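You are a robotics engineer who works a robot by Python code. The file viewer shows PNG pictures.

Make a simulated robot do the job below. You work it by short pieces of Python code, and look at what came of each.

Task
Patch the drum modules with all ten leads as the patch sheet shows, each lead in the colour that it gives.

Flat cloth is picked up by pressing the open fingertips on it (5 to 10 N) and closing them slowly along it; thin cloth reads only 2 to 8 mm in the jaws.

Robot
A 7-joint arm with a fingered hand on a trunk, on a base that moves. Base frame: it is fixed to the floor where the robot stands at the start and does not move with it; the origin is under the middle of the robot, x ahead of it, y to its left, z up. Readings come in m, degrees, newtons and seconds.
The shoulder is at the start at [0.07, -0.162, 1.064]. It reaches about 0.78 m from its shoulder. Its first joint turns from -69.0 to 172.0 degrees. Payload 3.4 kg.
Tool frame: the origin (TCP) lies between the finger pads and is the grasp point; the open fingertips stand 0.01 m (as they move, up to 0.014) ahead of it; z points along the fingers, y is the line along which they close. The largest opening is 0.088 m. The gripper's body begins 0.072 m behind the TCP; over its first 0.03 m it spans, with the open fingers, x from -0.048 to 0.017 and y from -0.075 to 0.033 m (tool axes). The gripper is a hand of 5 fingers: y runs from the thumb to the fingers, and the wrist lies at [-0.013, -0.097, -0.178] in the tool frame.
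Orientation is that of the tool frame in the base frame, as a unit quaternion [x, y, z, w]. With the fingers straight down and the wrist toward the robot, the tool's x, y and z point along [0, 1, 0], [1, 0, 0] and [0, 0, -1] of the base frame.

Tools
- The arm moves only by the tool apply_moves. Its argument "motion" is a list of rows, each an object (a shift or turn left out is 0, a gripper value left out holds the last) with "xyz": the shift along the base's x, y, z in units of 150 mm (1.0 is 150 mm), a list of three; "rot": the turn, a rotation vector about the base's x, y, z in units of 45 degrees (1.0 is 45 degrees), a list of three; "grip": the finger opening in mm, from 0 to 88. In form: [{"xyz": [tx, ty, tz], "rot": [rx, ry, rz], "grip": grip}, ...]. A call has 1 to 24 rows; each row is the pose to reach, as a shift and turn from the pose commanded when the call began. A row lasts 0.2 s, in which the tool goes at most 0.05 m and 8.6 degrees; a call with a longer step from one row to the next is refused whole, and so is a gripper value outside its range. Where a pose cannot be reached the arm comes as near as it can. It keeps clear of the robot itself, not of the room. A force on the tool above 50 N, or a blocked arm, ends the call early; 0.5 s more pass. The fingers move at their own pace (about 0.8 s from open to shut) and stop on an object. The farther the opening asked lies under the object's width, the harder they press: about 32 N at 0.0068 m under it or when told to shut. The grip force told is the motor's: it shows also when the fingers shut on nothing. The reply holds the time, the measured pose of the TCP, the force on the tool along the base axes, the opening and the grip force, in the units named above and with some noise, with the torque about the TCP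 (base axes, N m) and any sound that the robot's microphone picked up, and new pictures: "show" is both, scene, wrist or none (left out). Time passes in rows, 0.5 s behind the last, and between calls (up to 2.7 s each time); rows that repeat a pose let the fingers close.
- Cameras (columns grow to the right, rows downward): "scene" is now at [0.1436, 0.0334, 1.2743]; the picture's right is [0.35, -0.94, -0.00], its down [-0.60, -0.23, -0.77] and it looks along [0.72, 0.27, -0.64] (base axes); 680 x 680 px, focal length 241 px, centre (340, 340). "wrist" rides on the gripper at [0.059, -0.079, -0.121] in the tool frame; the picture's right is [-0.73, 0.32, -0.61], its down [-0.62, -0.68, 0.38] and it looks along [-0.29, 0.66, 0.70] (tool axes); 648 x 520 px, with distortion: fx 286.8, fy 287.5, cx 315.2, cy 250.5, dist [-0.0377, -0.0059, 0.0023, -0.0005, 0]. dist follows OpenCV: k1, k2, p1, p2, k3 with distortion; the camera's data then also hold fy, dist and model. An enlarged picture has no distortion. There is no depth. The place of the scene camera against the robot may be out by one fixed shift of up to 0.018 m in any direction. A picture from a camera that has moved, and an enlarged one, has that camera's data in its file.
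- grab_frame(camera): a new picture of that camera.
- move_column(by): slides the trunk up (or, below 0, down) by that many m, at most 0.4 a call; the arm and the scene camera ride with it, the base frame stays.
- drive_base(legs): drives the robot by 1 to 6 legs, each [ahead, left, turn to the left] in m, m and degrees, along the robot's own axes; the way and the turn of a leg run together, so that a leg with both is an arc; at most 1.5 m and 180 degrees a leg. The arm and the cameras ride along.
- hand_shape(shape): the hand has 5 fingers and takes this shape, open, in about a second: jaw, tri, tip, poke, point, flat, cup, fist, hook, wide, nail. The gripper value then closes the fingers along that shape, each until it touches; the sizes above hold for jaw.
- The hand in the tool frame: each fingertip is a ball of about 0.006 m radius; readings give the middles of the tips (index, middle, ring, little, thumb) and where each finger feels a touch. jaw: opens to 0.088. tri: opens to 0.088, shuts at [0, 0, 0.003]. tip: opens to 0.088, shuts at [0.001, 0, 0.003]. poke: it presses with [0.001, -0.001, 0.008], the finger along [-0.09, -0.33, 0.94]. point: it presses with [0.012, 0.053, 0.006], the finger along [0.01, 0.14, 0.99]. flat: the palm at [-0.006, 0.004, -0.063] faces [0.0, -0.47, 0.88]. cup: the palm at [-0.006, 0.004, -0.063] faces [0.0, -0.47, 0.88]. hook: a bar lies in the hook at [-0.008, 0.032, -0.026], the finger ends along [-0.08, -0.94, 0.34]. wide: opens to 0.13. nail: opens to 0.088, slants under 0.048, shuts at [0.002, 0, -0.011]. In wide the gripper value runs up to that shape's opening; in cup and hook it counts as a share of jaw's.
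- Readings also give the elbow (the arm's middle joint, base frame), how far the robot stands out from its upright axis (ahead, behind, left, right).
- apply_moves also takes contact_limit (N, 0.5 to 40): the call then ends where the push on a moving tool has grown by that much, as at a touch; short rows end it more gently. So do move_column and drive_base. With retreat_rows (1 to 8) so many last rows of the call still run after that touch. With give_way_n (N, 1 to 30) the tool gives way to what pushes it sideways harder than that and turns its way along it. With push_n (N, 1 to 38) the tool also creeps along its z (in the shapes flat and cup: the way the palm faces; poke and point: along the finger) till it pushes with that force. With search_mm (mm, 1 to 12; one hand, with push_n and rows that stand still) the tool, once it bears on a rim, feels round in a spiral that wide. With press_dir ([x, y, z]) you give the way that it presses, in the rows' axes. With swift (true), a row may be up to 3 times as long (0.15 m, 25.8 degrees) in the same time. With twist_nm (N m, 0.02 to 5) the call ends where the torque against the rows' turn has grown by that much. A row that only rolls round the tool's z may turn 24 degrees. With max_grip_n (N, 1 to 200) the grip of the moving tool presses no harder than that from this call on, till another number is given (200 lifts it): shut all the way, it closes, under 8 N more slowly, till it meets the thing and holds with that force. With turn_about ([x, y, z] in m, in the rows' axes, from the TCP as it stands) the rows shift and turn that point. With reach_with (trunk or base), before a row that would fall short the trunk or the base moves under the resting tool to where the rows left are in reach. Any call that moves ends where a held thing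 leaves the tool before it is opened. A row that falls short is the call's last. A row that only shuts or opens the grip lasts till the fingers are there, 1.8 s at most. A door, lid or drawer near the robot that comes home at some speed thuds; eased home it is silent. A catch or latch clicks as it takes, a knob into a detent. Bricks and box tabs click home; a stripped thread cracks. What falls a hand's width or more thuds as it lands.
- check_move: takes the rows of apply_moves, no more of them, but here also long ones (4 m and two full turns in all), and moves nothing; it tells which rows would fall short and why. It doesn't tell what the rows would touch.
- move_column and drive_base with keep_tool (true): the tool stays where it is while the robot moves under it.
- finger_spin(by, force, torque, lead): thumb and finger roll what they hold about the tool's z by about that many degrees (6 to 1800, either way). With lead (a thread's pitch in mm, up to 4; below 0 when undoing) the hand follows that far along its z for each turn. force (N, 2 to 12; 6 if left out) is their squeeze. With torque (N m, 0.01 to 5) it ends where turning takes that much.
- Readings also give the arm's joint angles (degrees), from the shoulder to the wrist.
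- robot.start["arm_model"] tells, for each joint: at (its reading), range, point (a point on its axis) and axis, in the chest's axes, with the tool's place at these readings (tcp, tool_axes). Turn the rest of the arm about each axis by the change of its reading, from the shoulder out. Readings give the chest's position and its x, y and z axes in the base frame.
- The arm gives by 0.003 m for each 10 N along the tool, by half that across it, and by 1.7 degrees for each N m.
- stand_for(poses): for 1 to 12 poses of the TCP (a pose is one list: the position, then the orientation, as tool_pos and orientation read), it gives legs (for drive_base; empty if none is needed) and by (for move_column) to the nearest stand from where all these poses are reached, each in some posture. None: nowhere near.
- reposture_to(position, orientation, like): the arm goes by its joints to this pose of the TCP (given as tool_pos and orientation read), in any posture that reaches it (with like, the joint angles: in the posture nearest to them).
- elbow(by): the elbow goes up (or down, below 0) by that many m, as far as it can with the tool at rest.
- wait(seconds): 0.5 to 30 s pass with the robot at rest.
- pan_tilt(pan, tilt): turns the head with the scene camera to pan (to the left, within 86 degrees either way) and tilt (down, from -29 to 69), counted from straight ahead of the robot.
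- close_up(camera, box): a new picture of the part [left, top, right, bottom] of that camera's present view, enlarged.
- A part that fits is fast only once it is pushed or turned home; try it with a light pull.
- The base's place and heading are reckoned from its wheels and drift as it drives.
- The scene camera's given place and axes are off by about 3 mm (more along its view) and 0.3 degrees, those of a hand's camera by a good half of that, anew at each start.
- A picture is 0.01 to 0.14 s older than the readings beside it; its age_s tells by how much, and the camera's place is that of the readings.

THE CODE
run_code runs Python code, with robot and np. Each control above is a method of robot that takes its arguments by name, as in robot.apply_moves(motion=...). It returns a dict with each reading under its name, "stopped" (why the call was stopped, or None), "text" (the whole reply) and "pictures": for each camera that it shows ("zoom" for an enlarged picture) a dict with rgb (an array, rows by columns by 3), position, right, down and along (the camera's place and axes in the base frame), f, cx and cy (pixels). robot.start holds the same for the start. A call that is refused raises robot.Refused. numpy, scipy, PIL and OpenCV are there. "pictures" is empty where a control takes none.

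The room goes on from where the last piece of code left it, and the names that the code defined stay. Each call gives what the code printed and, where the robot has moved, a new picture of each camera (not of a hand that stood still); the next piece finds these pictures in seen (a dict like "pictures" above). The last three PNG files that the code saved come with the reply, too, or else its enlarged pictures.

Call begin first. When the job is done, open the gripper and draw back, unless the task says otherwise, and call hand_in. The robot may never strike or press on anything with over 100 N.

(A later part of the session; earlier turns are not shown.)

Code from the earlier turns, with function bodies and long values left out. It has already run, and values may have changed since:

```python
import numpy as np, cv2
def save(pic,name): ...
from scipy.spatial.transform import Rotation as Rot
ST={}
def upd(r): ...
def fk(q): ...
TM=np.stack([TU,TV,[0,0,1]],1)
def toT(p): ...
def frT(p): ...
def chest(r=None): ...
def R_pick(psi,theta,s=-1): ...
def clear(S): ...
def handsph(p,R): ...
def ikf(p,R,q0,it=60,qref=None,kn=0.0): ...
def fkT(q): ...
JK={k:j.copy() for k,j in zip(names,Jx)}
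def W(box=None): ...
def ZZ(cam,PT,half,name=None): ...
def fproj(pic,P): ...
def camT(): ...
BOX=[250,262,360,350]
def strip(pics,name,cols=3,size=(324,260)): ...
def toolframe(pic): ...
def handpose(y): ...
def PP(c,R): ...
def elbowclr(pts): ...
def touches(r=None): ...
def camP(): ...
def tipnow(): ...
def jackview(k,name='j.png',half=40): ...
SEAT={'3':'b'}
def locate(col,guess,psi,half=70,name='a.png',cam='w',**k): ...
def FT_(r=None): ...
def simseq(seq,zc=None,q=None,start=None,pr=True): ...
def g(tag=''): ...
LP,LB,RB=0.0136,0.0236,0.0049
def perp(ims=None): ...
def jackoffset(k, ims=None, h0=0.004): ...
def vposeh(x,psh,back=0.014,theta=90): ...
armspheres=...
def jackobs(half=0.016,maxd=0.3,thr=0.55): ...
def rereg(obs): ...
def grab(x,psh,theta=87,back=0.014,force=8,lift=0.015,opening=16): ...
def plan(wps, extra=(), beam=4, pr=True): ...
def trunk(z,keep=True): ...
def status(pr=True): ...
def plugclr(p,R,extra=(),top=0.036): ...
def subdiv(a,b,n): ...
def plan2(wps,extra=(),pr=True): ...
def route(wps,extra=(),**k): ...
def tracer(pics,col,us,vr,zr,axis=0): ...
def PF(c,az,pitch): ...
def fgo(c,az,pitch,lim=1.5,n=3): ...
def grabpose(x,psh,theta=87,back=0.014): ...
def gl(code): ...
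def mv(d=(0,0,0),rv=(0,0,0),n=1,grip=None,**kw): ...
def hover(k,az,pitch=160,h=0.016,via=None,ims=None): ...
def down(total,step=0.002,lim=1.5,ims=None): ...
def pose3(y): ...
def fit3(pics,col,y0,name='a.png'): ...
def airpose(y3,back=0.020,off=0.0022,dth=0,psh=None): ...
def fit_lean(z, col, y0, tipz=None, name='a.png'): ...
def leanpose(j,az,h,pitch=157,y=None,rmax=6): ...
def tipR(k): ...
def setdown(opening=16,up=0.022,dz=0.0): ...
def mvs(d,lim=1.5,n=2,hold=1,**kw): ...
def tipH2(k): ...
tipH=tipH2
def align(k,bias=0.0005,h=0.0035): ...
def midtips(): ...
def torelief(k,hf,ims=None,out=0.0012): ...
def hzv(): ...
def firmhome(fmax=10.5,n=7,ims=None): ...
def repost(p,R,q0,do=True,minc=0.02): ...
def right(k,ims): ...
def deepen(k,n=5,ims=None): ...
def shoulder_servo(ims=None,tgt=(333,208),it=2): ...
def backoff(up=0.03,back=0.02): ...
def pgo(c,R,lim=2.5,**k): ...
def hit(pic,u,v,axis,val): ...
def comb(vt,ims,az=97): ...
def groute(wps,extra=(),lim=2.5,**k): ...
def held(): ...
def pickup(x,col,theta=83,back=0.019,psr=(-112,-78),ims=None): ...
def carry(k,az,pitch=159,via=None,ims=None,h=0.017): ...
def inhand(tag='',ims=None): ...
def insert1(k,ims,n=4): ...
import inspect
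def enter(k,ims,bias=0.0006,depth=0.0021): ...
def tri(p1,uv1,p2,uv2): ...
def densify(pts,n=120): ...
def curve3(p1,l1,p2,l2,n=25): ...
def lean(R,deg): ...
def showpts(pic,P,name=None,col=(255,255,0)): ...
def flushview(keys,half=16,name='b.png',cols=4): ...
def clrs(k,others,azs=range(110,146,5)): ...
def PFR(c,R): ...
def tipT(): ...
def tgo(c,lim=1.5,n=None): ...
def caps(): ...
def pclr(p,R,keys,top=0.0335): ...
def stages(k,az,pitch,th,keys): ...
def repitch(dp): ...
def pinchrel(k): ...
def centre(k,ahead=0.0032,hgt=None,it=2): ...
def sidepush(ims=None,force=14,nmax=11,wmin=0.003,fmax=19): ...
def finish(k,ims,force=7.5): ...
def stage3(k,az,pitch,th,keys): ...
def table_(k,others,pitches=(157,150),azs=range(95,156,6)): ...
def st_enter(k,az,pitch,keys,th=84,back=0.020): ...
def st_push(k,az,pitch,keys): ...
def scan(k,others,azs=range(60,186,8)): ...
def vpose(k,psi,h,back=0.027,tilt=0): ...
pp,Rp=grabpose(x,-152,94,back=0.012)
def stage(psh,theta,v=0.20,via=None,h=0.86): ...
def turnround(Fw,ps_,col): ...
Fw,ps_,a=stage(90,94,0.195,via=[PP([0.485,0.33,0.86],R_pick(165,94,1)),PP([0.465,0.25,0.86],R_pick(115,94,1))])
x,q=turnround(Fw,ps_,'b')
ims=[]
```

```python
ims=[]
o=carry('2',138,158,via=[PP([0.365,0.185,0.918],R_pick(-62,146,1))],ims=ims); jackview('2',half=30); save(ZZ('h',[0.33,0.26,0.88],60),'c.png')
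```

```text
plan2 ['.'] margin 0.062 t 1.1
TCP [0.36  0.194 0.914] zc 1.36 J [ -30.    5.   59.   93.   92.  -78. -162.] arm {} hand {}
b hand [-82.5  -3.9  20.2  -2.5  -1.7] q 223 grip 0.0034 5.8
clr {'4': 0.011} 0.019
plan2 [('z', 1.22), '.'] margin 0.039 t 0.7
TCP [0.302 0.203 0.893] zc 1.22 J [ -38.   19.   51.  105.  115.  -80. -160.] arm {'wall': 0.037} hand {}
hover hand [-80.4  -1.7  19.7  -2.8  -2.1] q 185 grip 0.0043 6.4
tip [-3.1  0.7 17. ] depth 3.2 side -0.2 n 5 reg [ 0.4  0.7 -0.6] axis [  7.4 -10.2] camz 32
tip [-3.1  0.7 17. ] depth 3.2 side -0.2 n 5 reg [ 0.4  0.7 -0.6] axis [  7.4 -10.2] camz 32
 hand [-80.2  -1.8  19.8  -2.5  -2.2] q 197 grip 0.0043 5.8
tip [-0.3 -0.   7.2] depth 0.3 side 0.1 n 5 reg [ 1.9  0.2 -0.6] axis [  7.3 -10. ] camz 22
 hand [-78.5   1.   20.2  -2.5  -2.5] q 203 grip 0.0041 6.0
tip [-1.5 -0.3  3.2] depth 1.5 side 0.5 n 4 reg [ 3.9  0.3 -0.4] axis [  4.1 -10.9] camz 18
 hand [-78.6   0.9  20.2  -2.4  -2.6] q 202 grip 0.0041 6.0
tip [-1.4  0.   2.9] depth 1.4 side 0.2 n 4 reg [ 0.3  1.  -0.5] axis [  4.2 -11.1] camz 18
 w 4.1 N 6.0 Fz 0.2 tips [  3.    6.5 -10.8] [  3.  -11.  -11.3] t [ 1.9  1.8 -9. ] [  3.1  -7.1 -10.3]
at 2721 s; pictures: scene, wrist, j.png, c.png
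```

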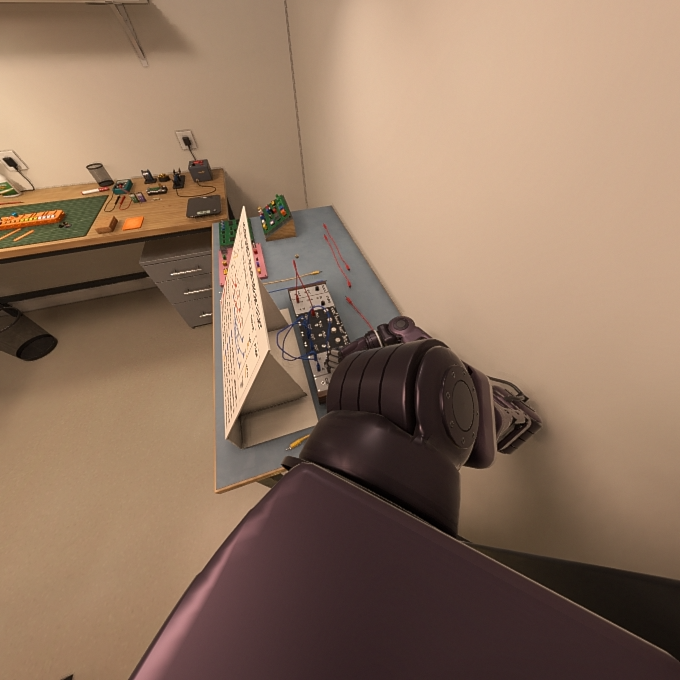

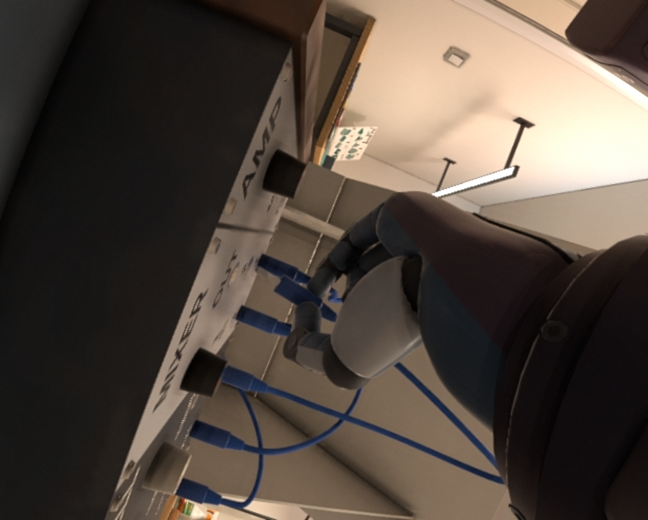

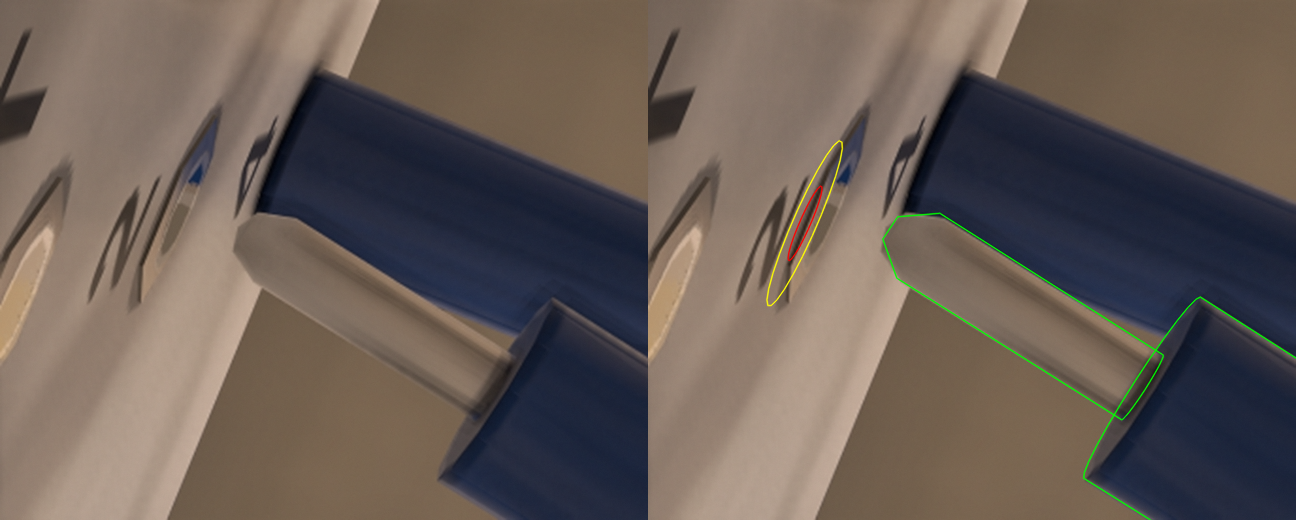

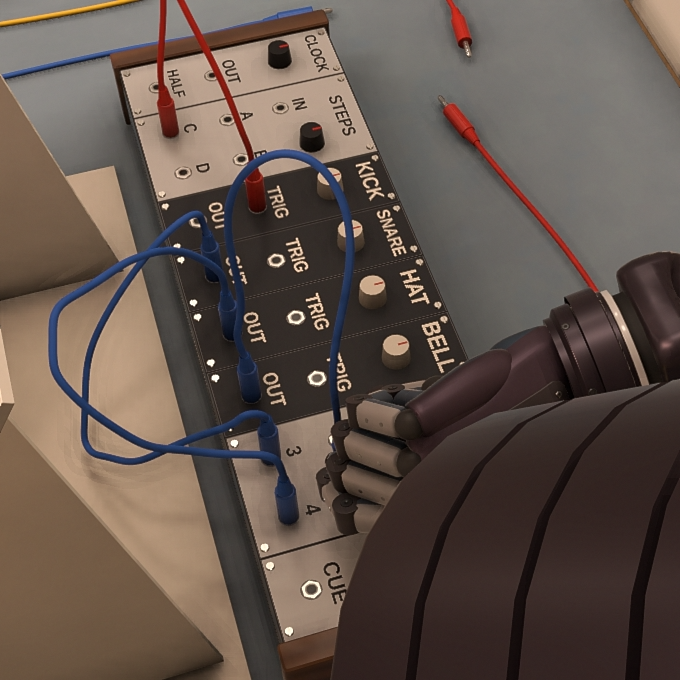

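```python
ST['y']=np.array([-79.4,-0.3,0.0200,-0.0025,-0.0024]); ims=[]
e=enter('2',ims,bias=0.0003); held()
if e[2]<-0.0007: right('2',ims)
strip(ims,'a.png',cols=3,size=(432,347))
```

```text
tip [-0.8  0.2  3.1] depth 0.8 side -0.1 n 4 reg [ 0.3  1.  -0.5] axis [  5.6 -10.7] camz 18
tip [-0.1 -0.   3.2] depth 0.1 side 0.1 n 5 reg [ 1.2  0.7 -0.4] axis [  5.7 -10.6] camz 18
[elbow] 1.3 [-0.1, -0.6, 0.0] None 0.0042 | 2.7 [0.5, -0.8, -0.8] None 0.0042 | 4.0 [0.2, -0.3, 0.6] None 0.0042 | [elbow] 5.3 [-0.3, 0.3, -0.3] None 0.0044 | 
 hand [-78.2  -0.9  19.7  -3.   -1.7] q 191 grip 0.0044 5.9
tip [-2.4  0.2 -0.3]
at 2726 s; pictures: scene, wrist, a.png
```

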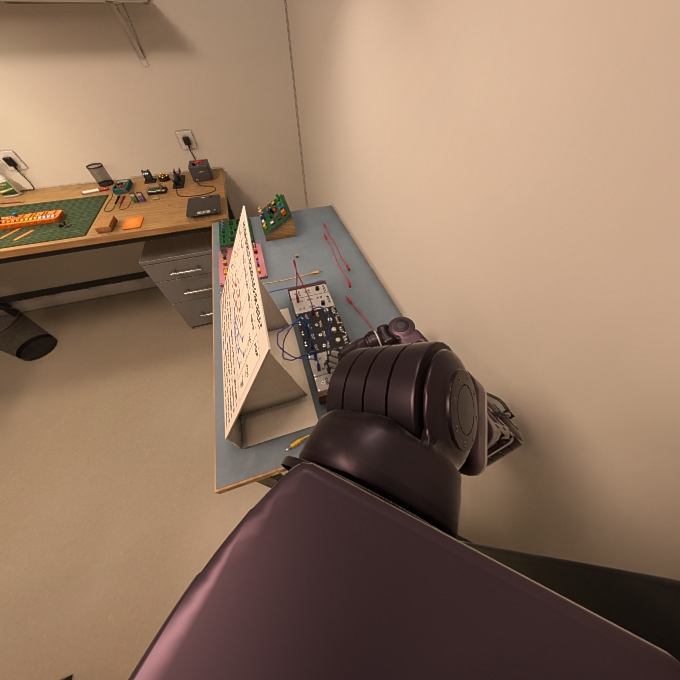

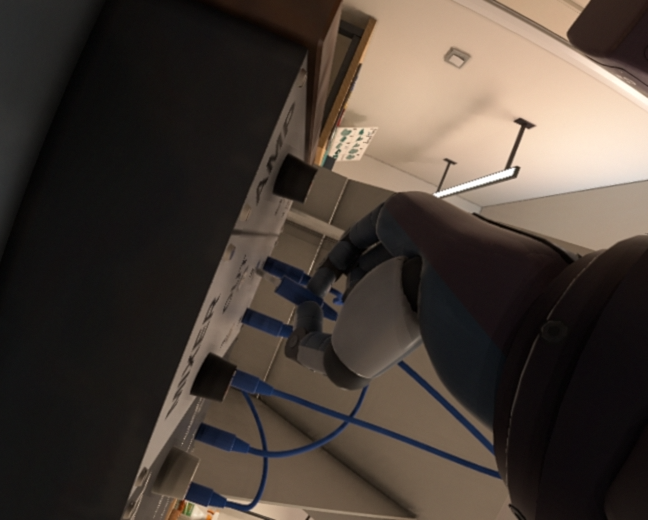

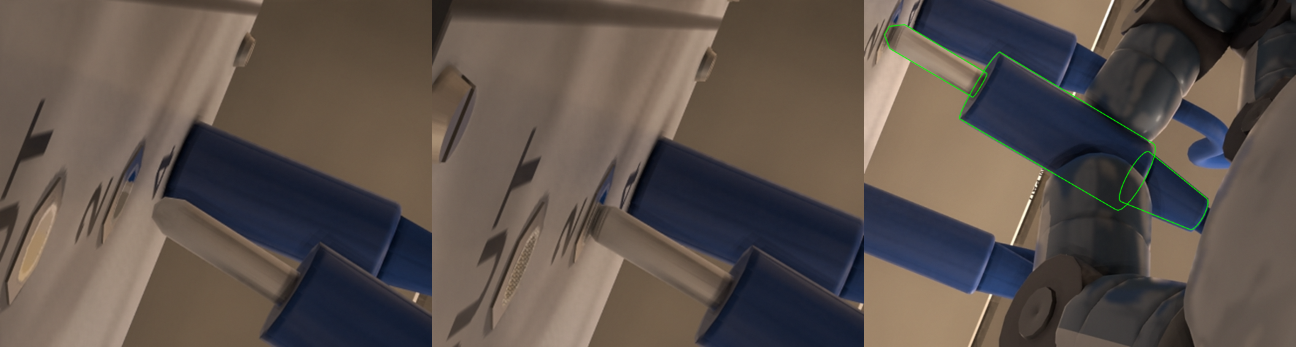

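```python
ims=[]; r,d=down(0.0012,step=0.0012,lim=1.2); tipH('2'); right('2',ims); held(); tp,aw=tipnow()
assert np.degrees(np.hypot(*aw[:2]))<6.5
hf=deepen('2',4,ims); torelief('2',hf,ims); d=pinchrel('2'); strip(ims,'a.png',cols=4)
```

```text
1.2 [-0.9, -0.3, -0.6] None 0.0044 | 
tip [-1.5  1.1 -1.9] depth 1.7 side -0.8 n 3 reg [0.5 1.3 0.1] axis [ 5.4 -8.6] camz 13
draw [ 3.3 -5.9  0. ]
[elbow] [ 0.7  0.4 -0.3] 0.0044 | [-0.1 -0.2  1.7] 0.0043 | [elbow] [0.7 0.6 0.5] 0.0044 | [0.3 1.  1. ] 0.0044 |  hand [-69.1  -3.7  19.4  -3.1  -1.5] q 184 grip 0.0044 5.9
[-1.   0.4 -1.1] [ 0.5 -1.1]
 w 4.4 N 5.9 Fz 1.0 tips [  3.2   6.6 -11.9] [  1.7 -11.4 -11.1] t [ 1.6  3.2 -8.7] [ 2.8 -6.2 -8.7]
[elbow] [1.  0.  1.5] 0.0036 [] | [0.2 0.9 3.3] 0.0036 [] | [elbow] [0.5 1.3 2.1] 0.0034 [] | [1.3 0.2 3.6] 0.0035 [] | hf 7.3
tip [-0.9 -1.3  3.5] depth 0.6 side 1.5 n 3 reg [1.9 0.7 0.2] axis [ 0.4 -1.1] camz 18
shift [ 1.   3.6 -2.3]
 hand [-71.1  -6.6  27.8  -0.5   0.7] q 173 grip 0.011 0.1
outward offset mm 0.2 back 27.7
n 2 jack ahead 0.2 side -0.5 pinch height 33.8
at 2739 s; pictures: scene, wrist, a.png
```

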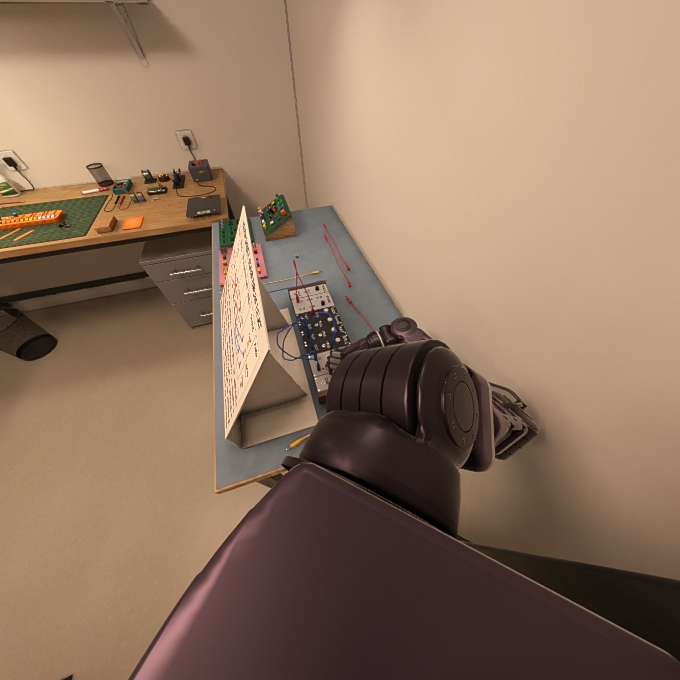

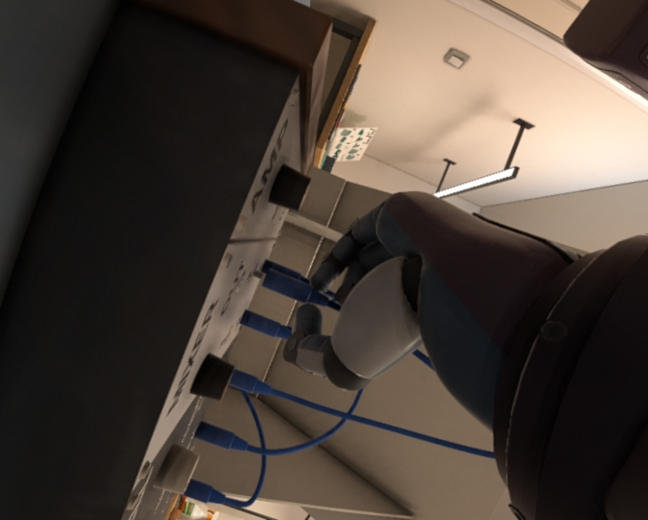

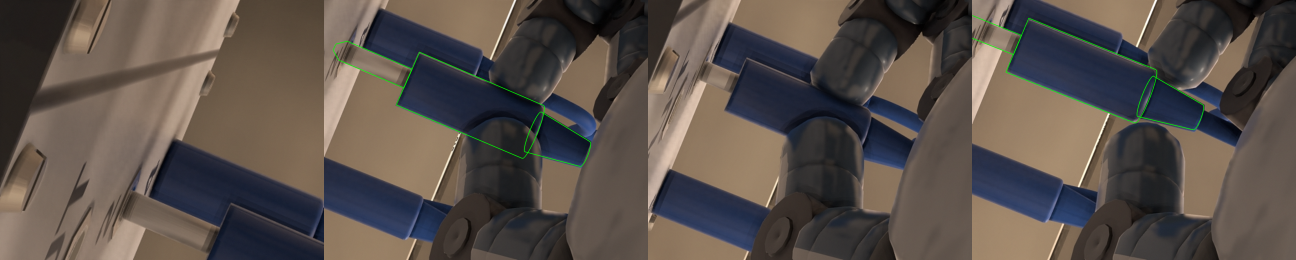

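```python
status(); print(elbowclr(fkT(ST['r']['joint angles'])[2]))
def reyaw(da):
    pc,Rc=camT(); c=midtips(); Q=Rot.from_rotvec([0,0,da],degrees=True)
    p2=c+Q.apply(pc-c); assert simseq([(p2,Q*Rc)],pr=False)
    r=mv(p2-pc,[0,0,da],n=3,contact_limit=2); d=c-midtips()
    if np.linalg.norm(d)>0.0006: mvs(d,lim=0)
reyaw(-5); status(); print(elbowclr(fkT(ST['r']['joint angles'])[2]))
ims=[]; centre('2',it=2); ST['y']=np.array([-69,-2,0.0275,-0.003,0.0005]); inhand('',ims); shoulder_servo(ims,it=1); pinchrel('2'); strip(ims+[W(BOX)],'a.png',cols=3,size=(432,347))
```

```text
TCP [0.308 0.199 0.878] zc 1.22 J [ -42.   23.   46.  101.  120.  -75. -166.] arm {'wall': 0.017} hand {}
0.017
TCP [0.31  0.2   0.876] zc 1.22 J [ -44.   20.   46.  104.  119.  -70. -165.] arm {'wall': 0.019} hand {}
0.019
n 1 jack ahead -0.5 side -0.2 pinch height 33.2
n 1 jack ahead 2.7 side -0.7 pinch height 32.8
 hand [-70.5  -6.6  26.6  -4.1   1.2] q 166 grip 0.011 0.0
shoulder [348. 211.] move mm [-0.4  1.3]
 hand [-71.   -6.9  28.1  -4.5   1.3] q 162 grip 0.011 0.0
n 3 jack ahead 5.5 side 0.8 pinch height 34.3
at 2743 s; pictures: scene, wrist, a.png
```

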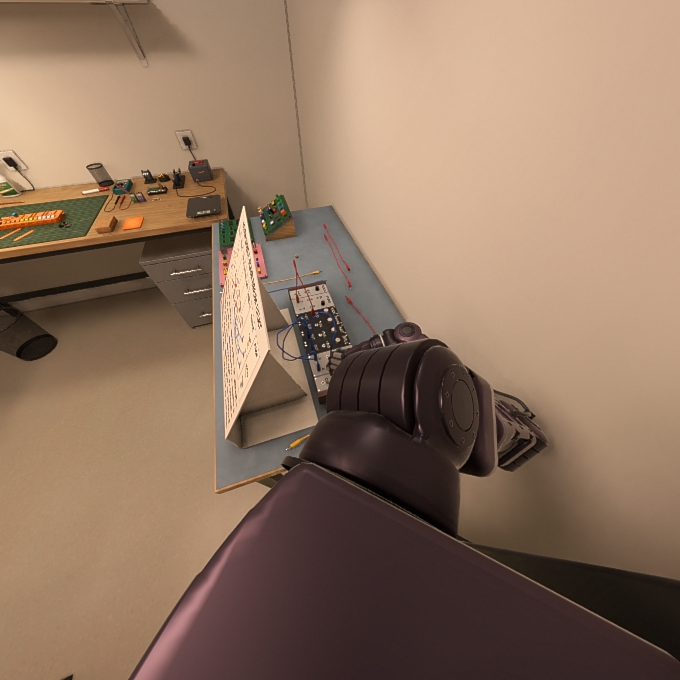

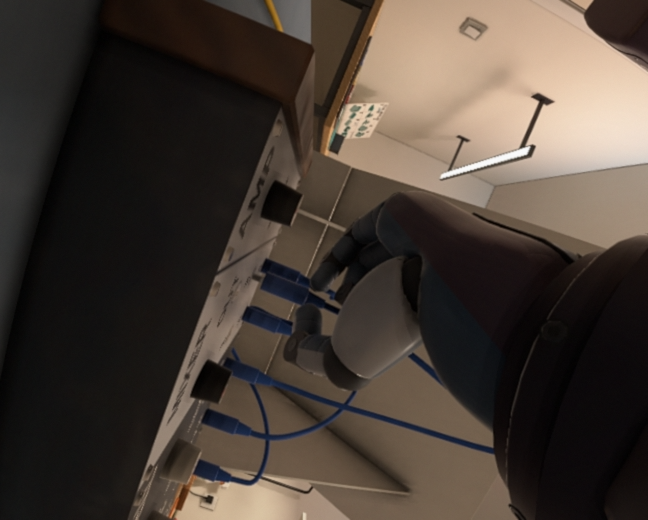

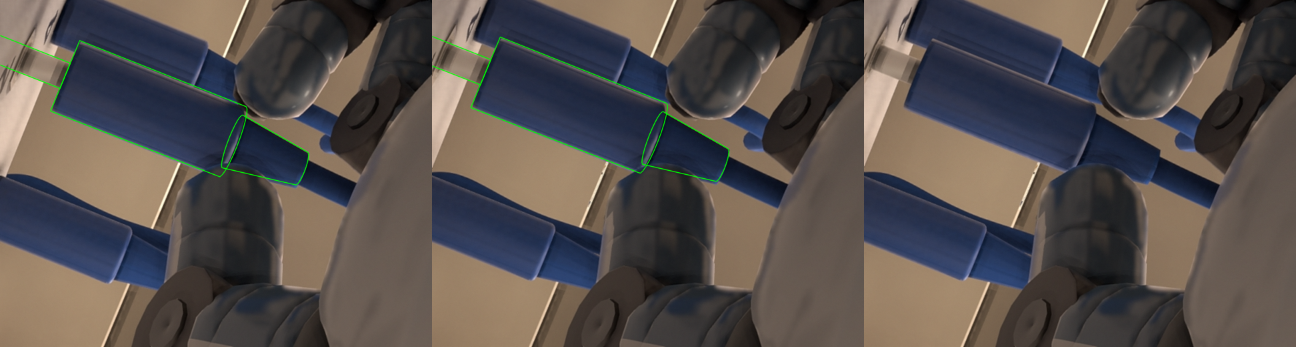

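```python
r=upd(robot.elbow(by=-0.03)); print(elbowclr(fkT(ST['r']['joint angles'])[2]))
ims=[W(BOX)]; ok=finish('2',ims,force=8); ims.append(W()); strip(ims,'a.png',cols=4); print(SEAT); status()
```

```text
0.047
shut w 3.4 N 5.0 Fz 0.3 tips [  3.    7.2 -10.2] [  2.4  -9.  -12.9] t [ 4.8  4.5 -4.2] [ 4.7 -5.2 -4.7]
firm w 2.3 N 8.4 Fz 0.5 tips [ 1.8  6.6 -9.5] [  2.4  -9.  -12.9] t [ 4.2  3.  -4.3] [ 5.8 -5.1 -4.3]
0 [-1.1  0.7  2.9] 0.0023 7.3 [] | 1 [-1.9 -0.7  5.1] 0.0024 7.9 [] | 2 [-1.5 -1.7  7.3] 0.0026 7.4 [] | 3 [-0.7 -1.2  8.3] 0.0029 8.3 [] | 4 [ 0.3 -1.2 -0.2] 0.0 7.3 [] | 
snap False
unloaded [0.4, -1.2, -0.2]
{'3': 'b', 'SO': 'b', 'KT': 'r', 'C': 'r', 'HO': 'b', '4': 'b', 'BO': 'b'}
TCP [0.317 0.196 0.872] zc 1.22 J [ -42.   18.   48.  103.  118.  -74. -165.] arm {'wall': 0.027} hand {}
at 2751 s; pictures: scene, wrist, a.png
```

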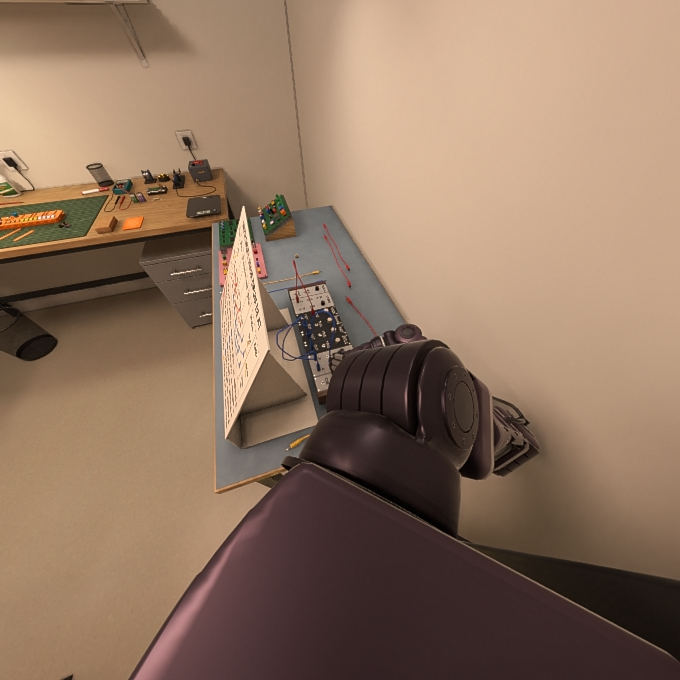

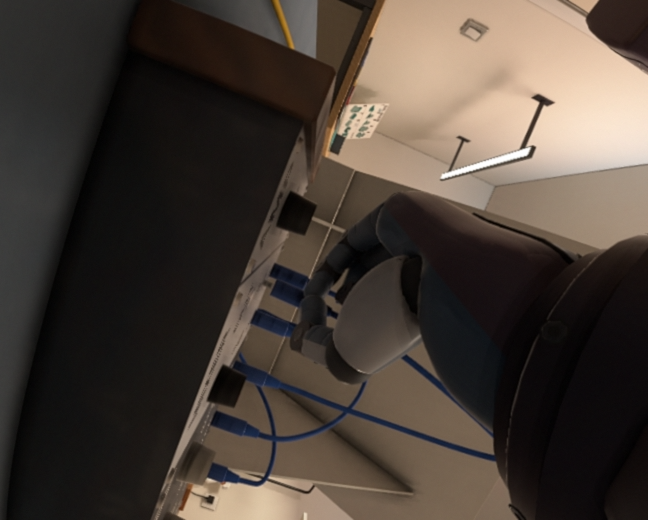

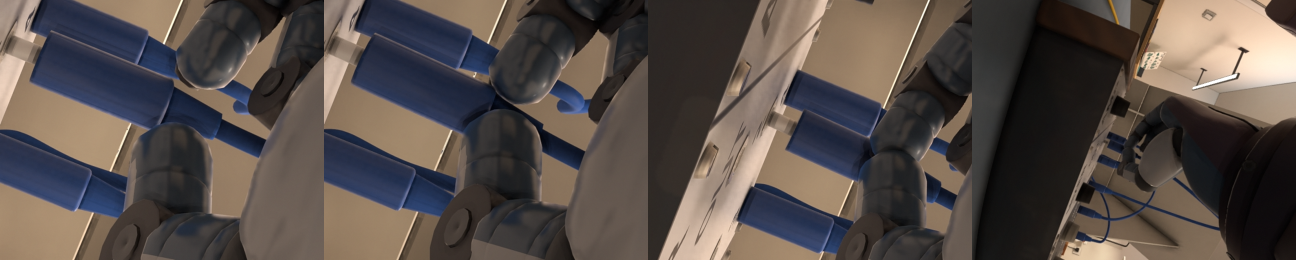

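```python
def touchz():
    import re
    t=touches(); m=re.findall(r'\[(-?[\d.]+), (-?[\d.]+), (-?[\d.]+)\]',t); return np.array(m,float) if m else None
def seatgrip(ims=None,zt=-0.0085,tries=3):
    for i in range(tries):
        r=mv(grip=0,n=6,max_grip_n=4); g('shut'); t=touchz()
        if ims is not None: ims.append(W(BOX))
        if t is None or len(t)<2: return False
        dz=t[:,2].mean()-zt
        if abs(dz)<0.0016: return True
        r=mv(grip=10.5,n=3,max_grip_n=5); r=mv(hzv()*np.clip(dz,-0.004,0.004)*1.05,n=2)
    return False
ims=[]; r=mv(grip=11,n=3,max_grip_n=5); r=mv([0,0,0.005],n=2); r=mv(hzv()*0.004,n=2,contact_limit=2); print(FT_())
ST['y']=np.array([-69,-2,0.0275,-0.001,0.0005]); inhand('',ims); pinchrel('2')
z=W(BOX); pt,Rt=toolframe(z); F,a=handpose(ST['y']); print(fproj(z,(pt+Rt.apply(F-a*LB))[None])[0]); strip(ims+[z],'a.png',cols=2,size=(648,520))
```

```text
[elbow] [-0.1388 -0.3882  0.8   ]
 hand [-64.7  -1.5  27.   -2.1   1.2] q 152 grip 0.0116 0.0
n 1 jack ahead 3.3 side 1.9 pinch height 33.0
[352.903  199.5681]
at 2755 s; pictures: scene, wrist, a.png
```

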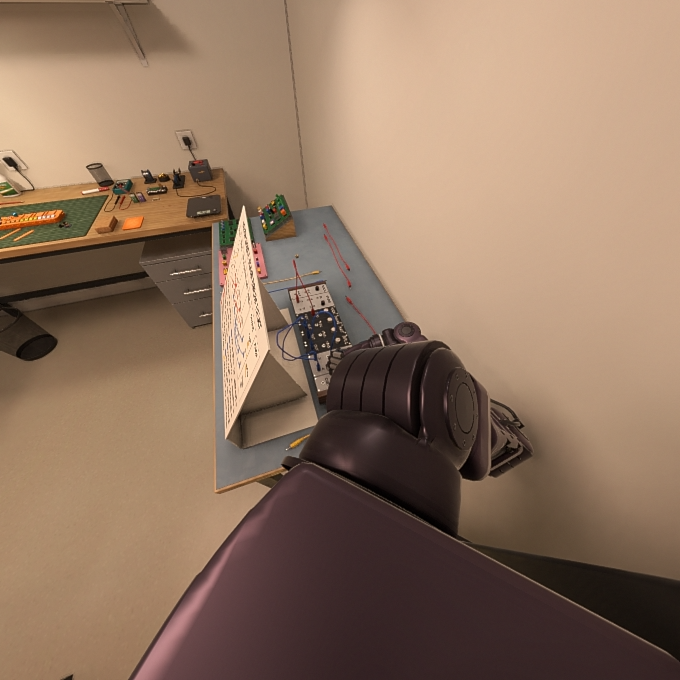

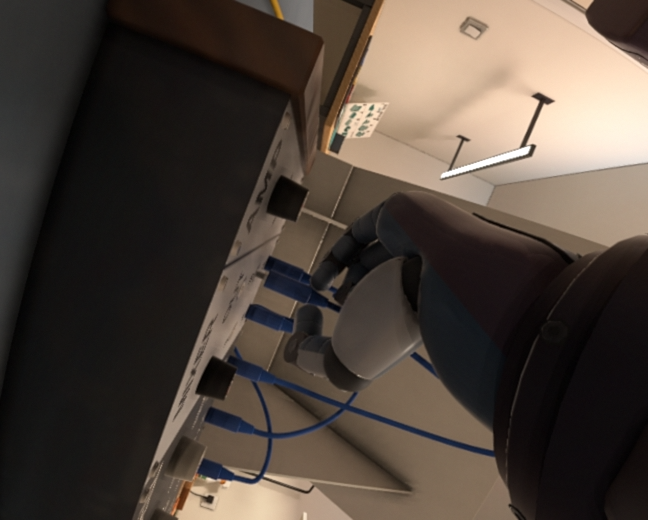

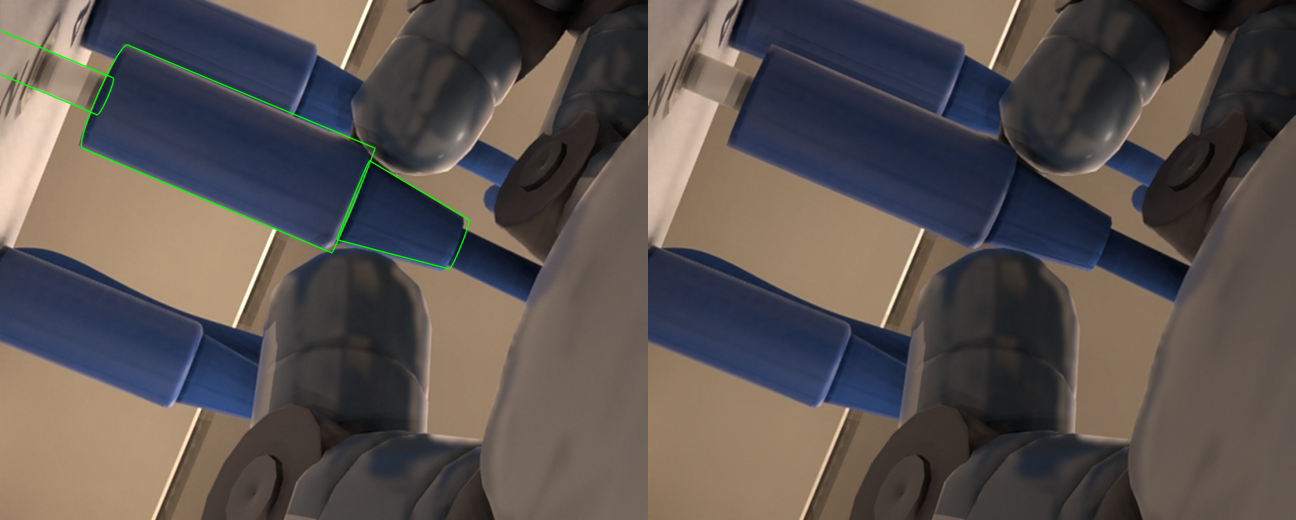

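```python
sd=np.cross([0,0,1],hzv()); r=mv(sd*0.0012+[0,0,0.001],n=2); ims=[]
ok=seatgrip(ims); print(ok,FT_())
if ok: ok=finish('2',ims,force=8)
ims.append(W()); strip(ims,'a.png',cols=4); print(SEAT); status()
```

```text
shut w 2.8 N 3.6 Fz 1.0 tips [  3.3   7.  -10.4] [  2.9  -9.6 -12.2] t [ 4.3  3.2 -6.5] [ 5.5 -5.8 -6.5]
shut w 2.9 N 4.3 Fz 1.1 tips [ 2.7  7.5 -9.3] [  1.4  -9.2 -12.4] t [  3.    3.6 -10.1] [ 4.  -3.6 -8.7]
True [ 0.876  -0.2875  1.1   ]
shut w 2.9 N 4.9 Fz 1.4 tips [ 2.7  7.5 -9.3] [  1.4  -9.2 -12.4] t [  2.7   3.5 -10.1] [ 4.1 -4.9 -9.4]
firm w 1.8 N 8.0 Fz 2.5 tips [  3.2   5.9 -10.6] [  1.2  -8.6 -11.5] t [ 4.6  3.3 -8.6] [ 4.2 -3.3 -9.2]
0 [0.3 0.3 2.2] 0.0018 8.4 [] | 1 [0.3 0.5 5.6] 0.0019 7.9 [] | 2 [-0.1 -0.2  7.6] 0.0019 8.3 [] | 3 [ 0.6 -0.7  9.2] 0.0022 8.1 [] | 4 [ 0.7 -0.5  7.2] 0.002 8.2 ['heard: snap'] | 
snap True
[-1.1 -0.3  6.4] 0.002 [] | [-0.2 -0.1  9.2] 0.0024 [] | [-0.4 -0.6 11.4] 0.0025 [] | unloaded [-0.4, -1.1, 0.1]
{'3': 'b', 'SO': 'b', 'KT': 'r', 'C': 'r', 'HO': 'b', '4': 'b', 'BO': 'b', '2': 'b'}
TCP [0.311 0.2   0.872] zc 1.22 J [ -42.   19.   47.  103.  118.  -72. -165.] arm {'wall': 0.027} hand {}
at 2770 s; pictures: scene, wrist, a.png
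```

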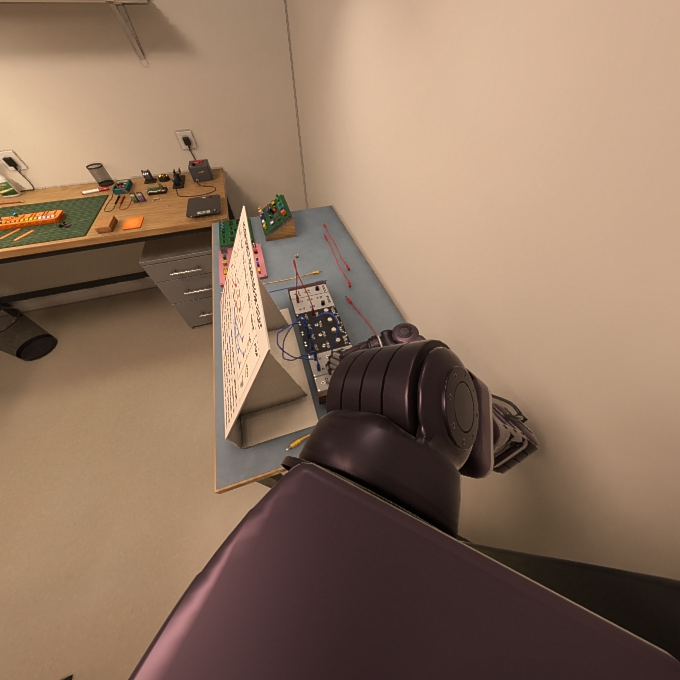

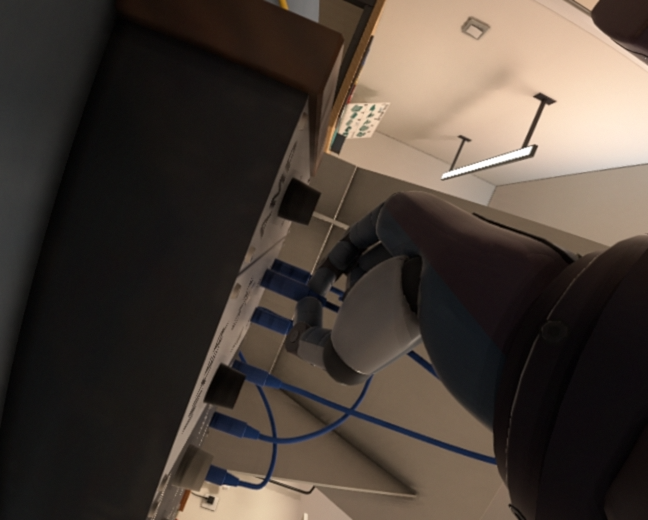

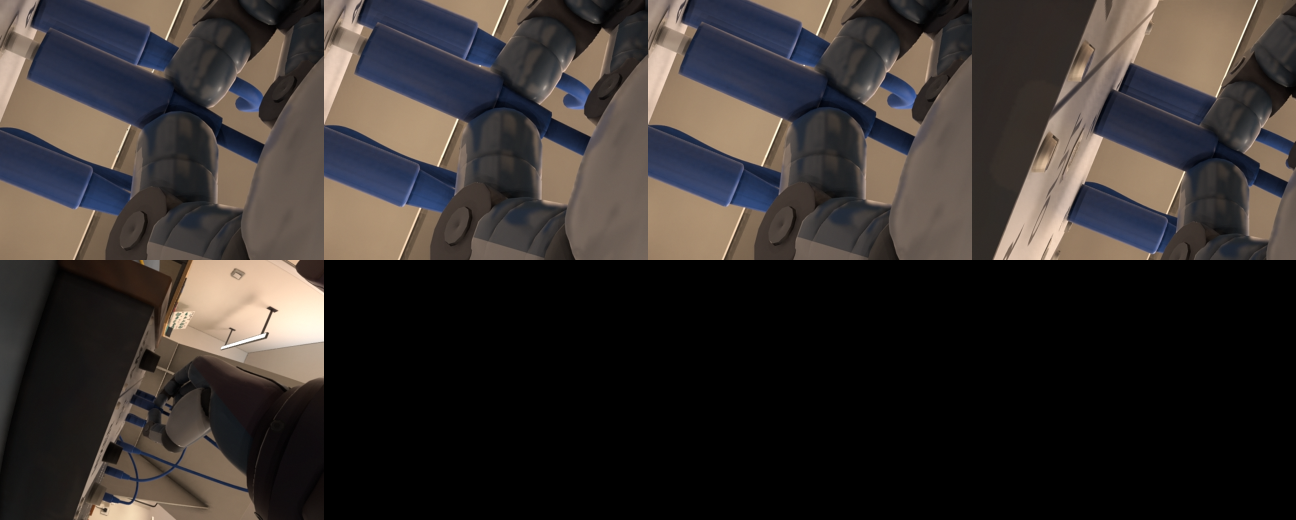

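```python
r=mv(grip=18,n=3,max_grip_n=5); r=upd(robot.elbow(by=-0.03))
r=mv(-hzv()*0.012+[0,0,0.005],n=3,contact_limit=2); print(r['stopped'],FT_()); status()
c=camP(); route([PP(c+[0.006,-0.016,0.010],R_pick(-58,154,1)),PP(c+[0.012,-0.035,0.03],R_pick(-75,148,1))],step=0.015,astep=4)
a=W(); c=ZZ('h',[0.31,0.27,0.91],55); save(a,'a.png'); save(c,'c.png')
```

```text
None [-0.3981  0.0393  0.8   ]
TCP [0.318 0.191 0.878] zc 1.22 J [ -43.   17.   49.  104.  118.  -74. -165.] arm {'wall': 0.026} hand {}
plan2 ['.', '.'] margin 0.025 t 1.0
TCP [0.332 0.158 0.904] zc 1.22 J [ -52.   -0.   52.  132.   94.  -52. -134.] arm {'wall': 0.049} hand {}
at 2783 s; pictures: scene, wrist, a.png, c.png
```

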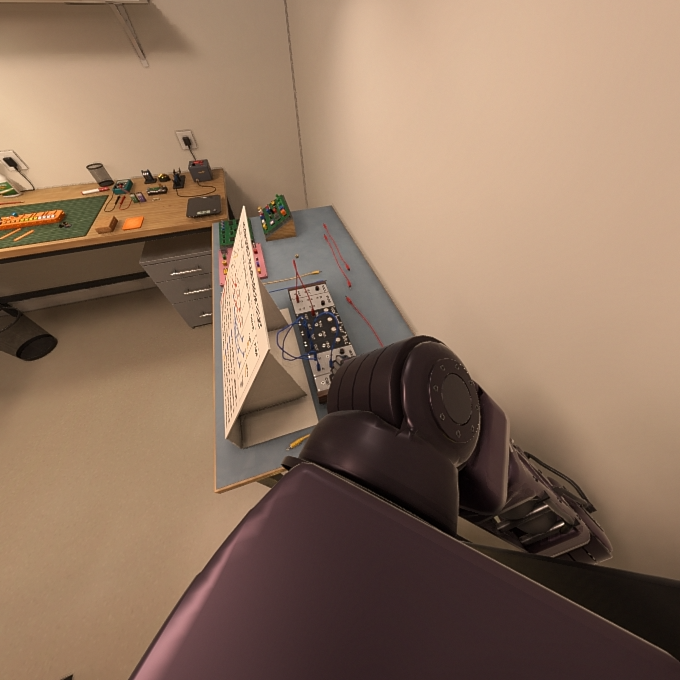

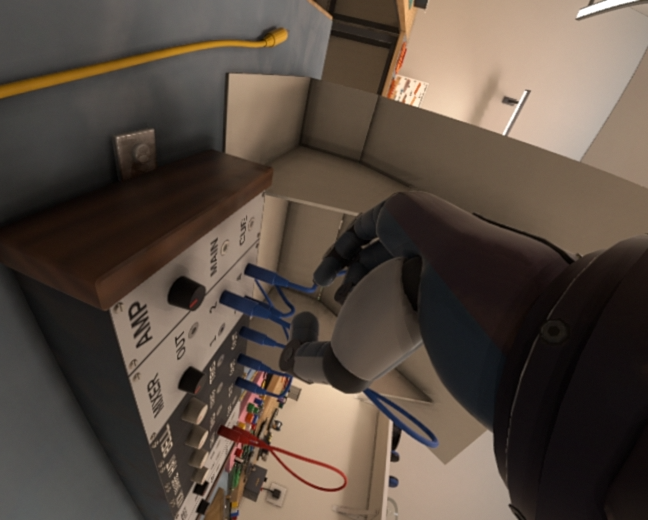

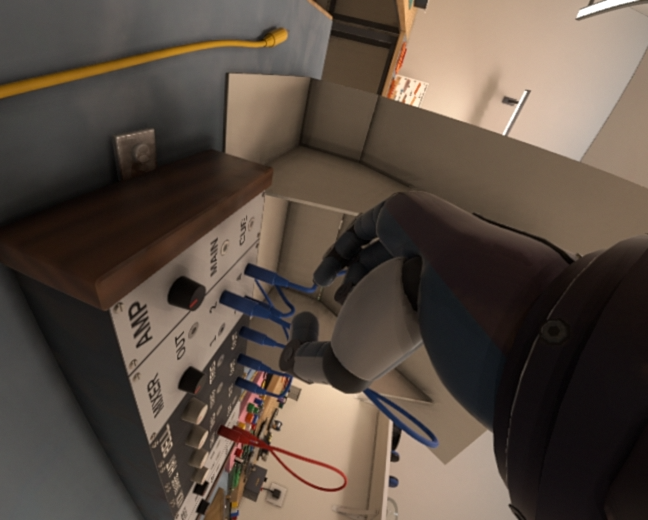

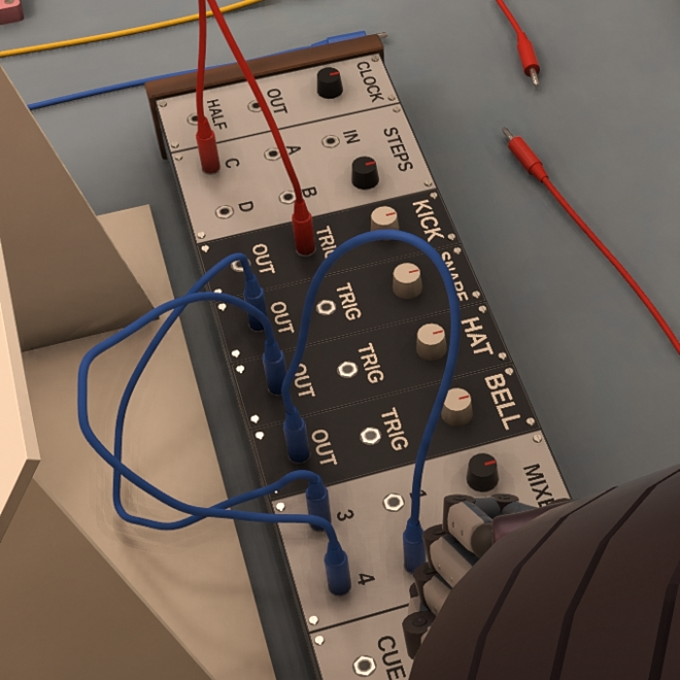

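```python
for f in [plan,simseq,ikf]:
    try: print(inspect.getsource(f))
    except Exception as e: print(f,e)
print(chest(), toT(ST['r']['chest position']), toT(ST['r']['elbow']) if 'elbow' in ST['r'] else ST['r'].keys())
```

```text
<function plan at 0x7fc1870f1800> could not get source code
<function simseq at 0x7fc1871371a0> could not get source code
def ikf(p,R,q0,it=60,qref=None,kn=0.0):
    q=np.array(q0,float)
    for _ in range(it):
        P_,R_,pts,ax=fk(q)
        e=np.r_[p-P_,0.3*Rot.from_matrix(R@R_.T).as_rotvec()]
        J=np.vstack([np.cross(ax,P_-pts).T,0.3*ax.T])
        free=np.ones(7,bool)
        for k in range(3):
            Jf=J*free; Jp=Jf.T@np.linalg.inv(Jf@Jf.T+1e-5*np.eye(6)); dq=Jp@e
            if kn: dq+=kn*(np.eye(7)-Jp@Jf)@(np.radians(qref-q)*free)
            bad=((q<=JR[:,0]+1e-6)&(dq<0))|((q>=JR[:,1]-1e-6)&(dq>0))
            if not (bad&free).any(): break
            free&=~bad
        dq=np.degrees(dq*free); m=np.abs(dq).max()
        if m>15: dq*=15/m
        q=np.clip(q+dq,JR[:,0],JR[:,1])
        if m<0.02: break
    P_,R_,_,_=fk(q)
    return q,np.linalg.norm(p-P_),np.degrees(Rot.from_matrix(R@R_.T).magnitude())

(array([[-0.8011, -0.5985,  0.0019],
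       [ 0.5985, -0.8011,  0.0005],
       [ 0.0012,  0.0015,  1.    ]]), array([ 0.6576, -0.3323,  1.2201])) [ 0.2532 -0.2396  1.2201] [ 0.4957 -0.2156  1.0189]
at 2783 s; pictures: none, as the robot has not moved
```

```python
def reach(p,R,zs=(1.08,1.13,1.18,1.24,1.30,1.36),seeds=None):
    C,c=chest(); pB=np.array(frT(p)); RB_=TM@R.as_matrix(); out=[]
    seeds=seeds or [[-20,35,30,60,110,-65,-165],[-10,25,60,60,90,-70,-150],[-25,45,10,60,125,-65,-170]]
    for z in zs:
        c2=np.r_[c[:2],z]; best=None
        for q0 in seeds:
            q,e,ea=ikf(C.T@(pB-c2),C.T@RB_,q0,it=40)
            if e<0.001 and ea<0.7:
                cl=min(clear(armspheres(np.array([toT(x) for x in fk(q)[2]@C.T+c2]))).values())
                if best is None or cl>best[0]: best=(cl,q)
        if best: out.append((z,best[0],int(best[1][3]),int(best[1][5])))
    return out
y_=np.array([-70,0,0.024,-0.003,-0.0016])
for k,azs in (('COUT',(125,135,143,150)),('A',(130,140,150)),('IN',(135,145,152)),('ST',(140,150)),('HT',(140,150)),('BT',(140,150)),('MO',(130,140))):
    for az in azs: print(k,az,reach(*leanpose(JK[k],az,-0.01,157,y=y_)))
```

```text
COUT 125 [(1.08, 0.073, 45, -68), (1.13, 0.087, 33, -74)]
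COUT 135 []
COUT 143 []
COUT 150 []
A 130 [(1.08, 0.061, 58, -76), (1.13, 0.08, 50, -78)]
A 140 []
A 150 []
IN 135 []
IN 145 []
IN 152 []
ST 140 [(1.08, 0.018, 86, -81), (1.13, 0.029, 80, -81), (1.18, 0.041, 73, -81)]
ST 150 [(1.08, 0.001, 76, -81)]
HT 140 [(1.08, 0.012, 97, -81), (1.13, 0.022, 92, -81), (1.18, 0.034, 84, -81), (1.24, 0.05, 73, -81)]
HT 150 [(1.08, -0.011, 89, -81), (1.13, -0.001, 83, -81)]
BT 140 [(1.08, 0.007, 107, -80), (1.13, 0.018, 101, -80), (1.18, 0.029, 94, -81), (1.24, 0.044, 83, -80)]
BT 150 [(1.08, -0.018, 99, -80), (1.13, -0.009, 94, -81), (1.18, 0.003, 87, -81)]
MO 130 [(1.08, 0.016, 123, -80), (1.13, 0.028, 117, -80), (1.18, 0.042, 110, -80), (1.24, 0.053, 99, -80)]
MO 140 [(1.08, -0.017, 116, -80), (1.13, -0.006, 111, -80), (1.18, 0.004, 104, -80)]
at 2783 s; pictures: none, as the robot has not moved
```

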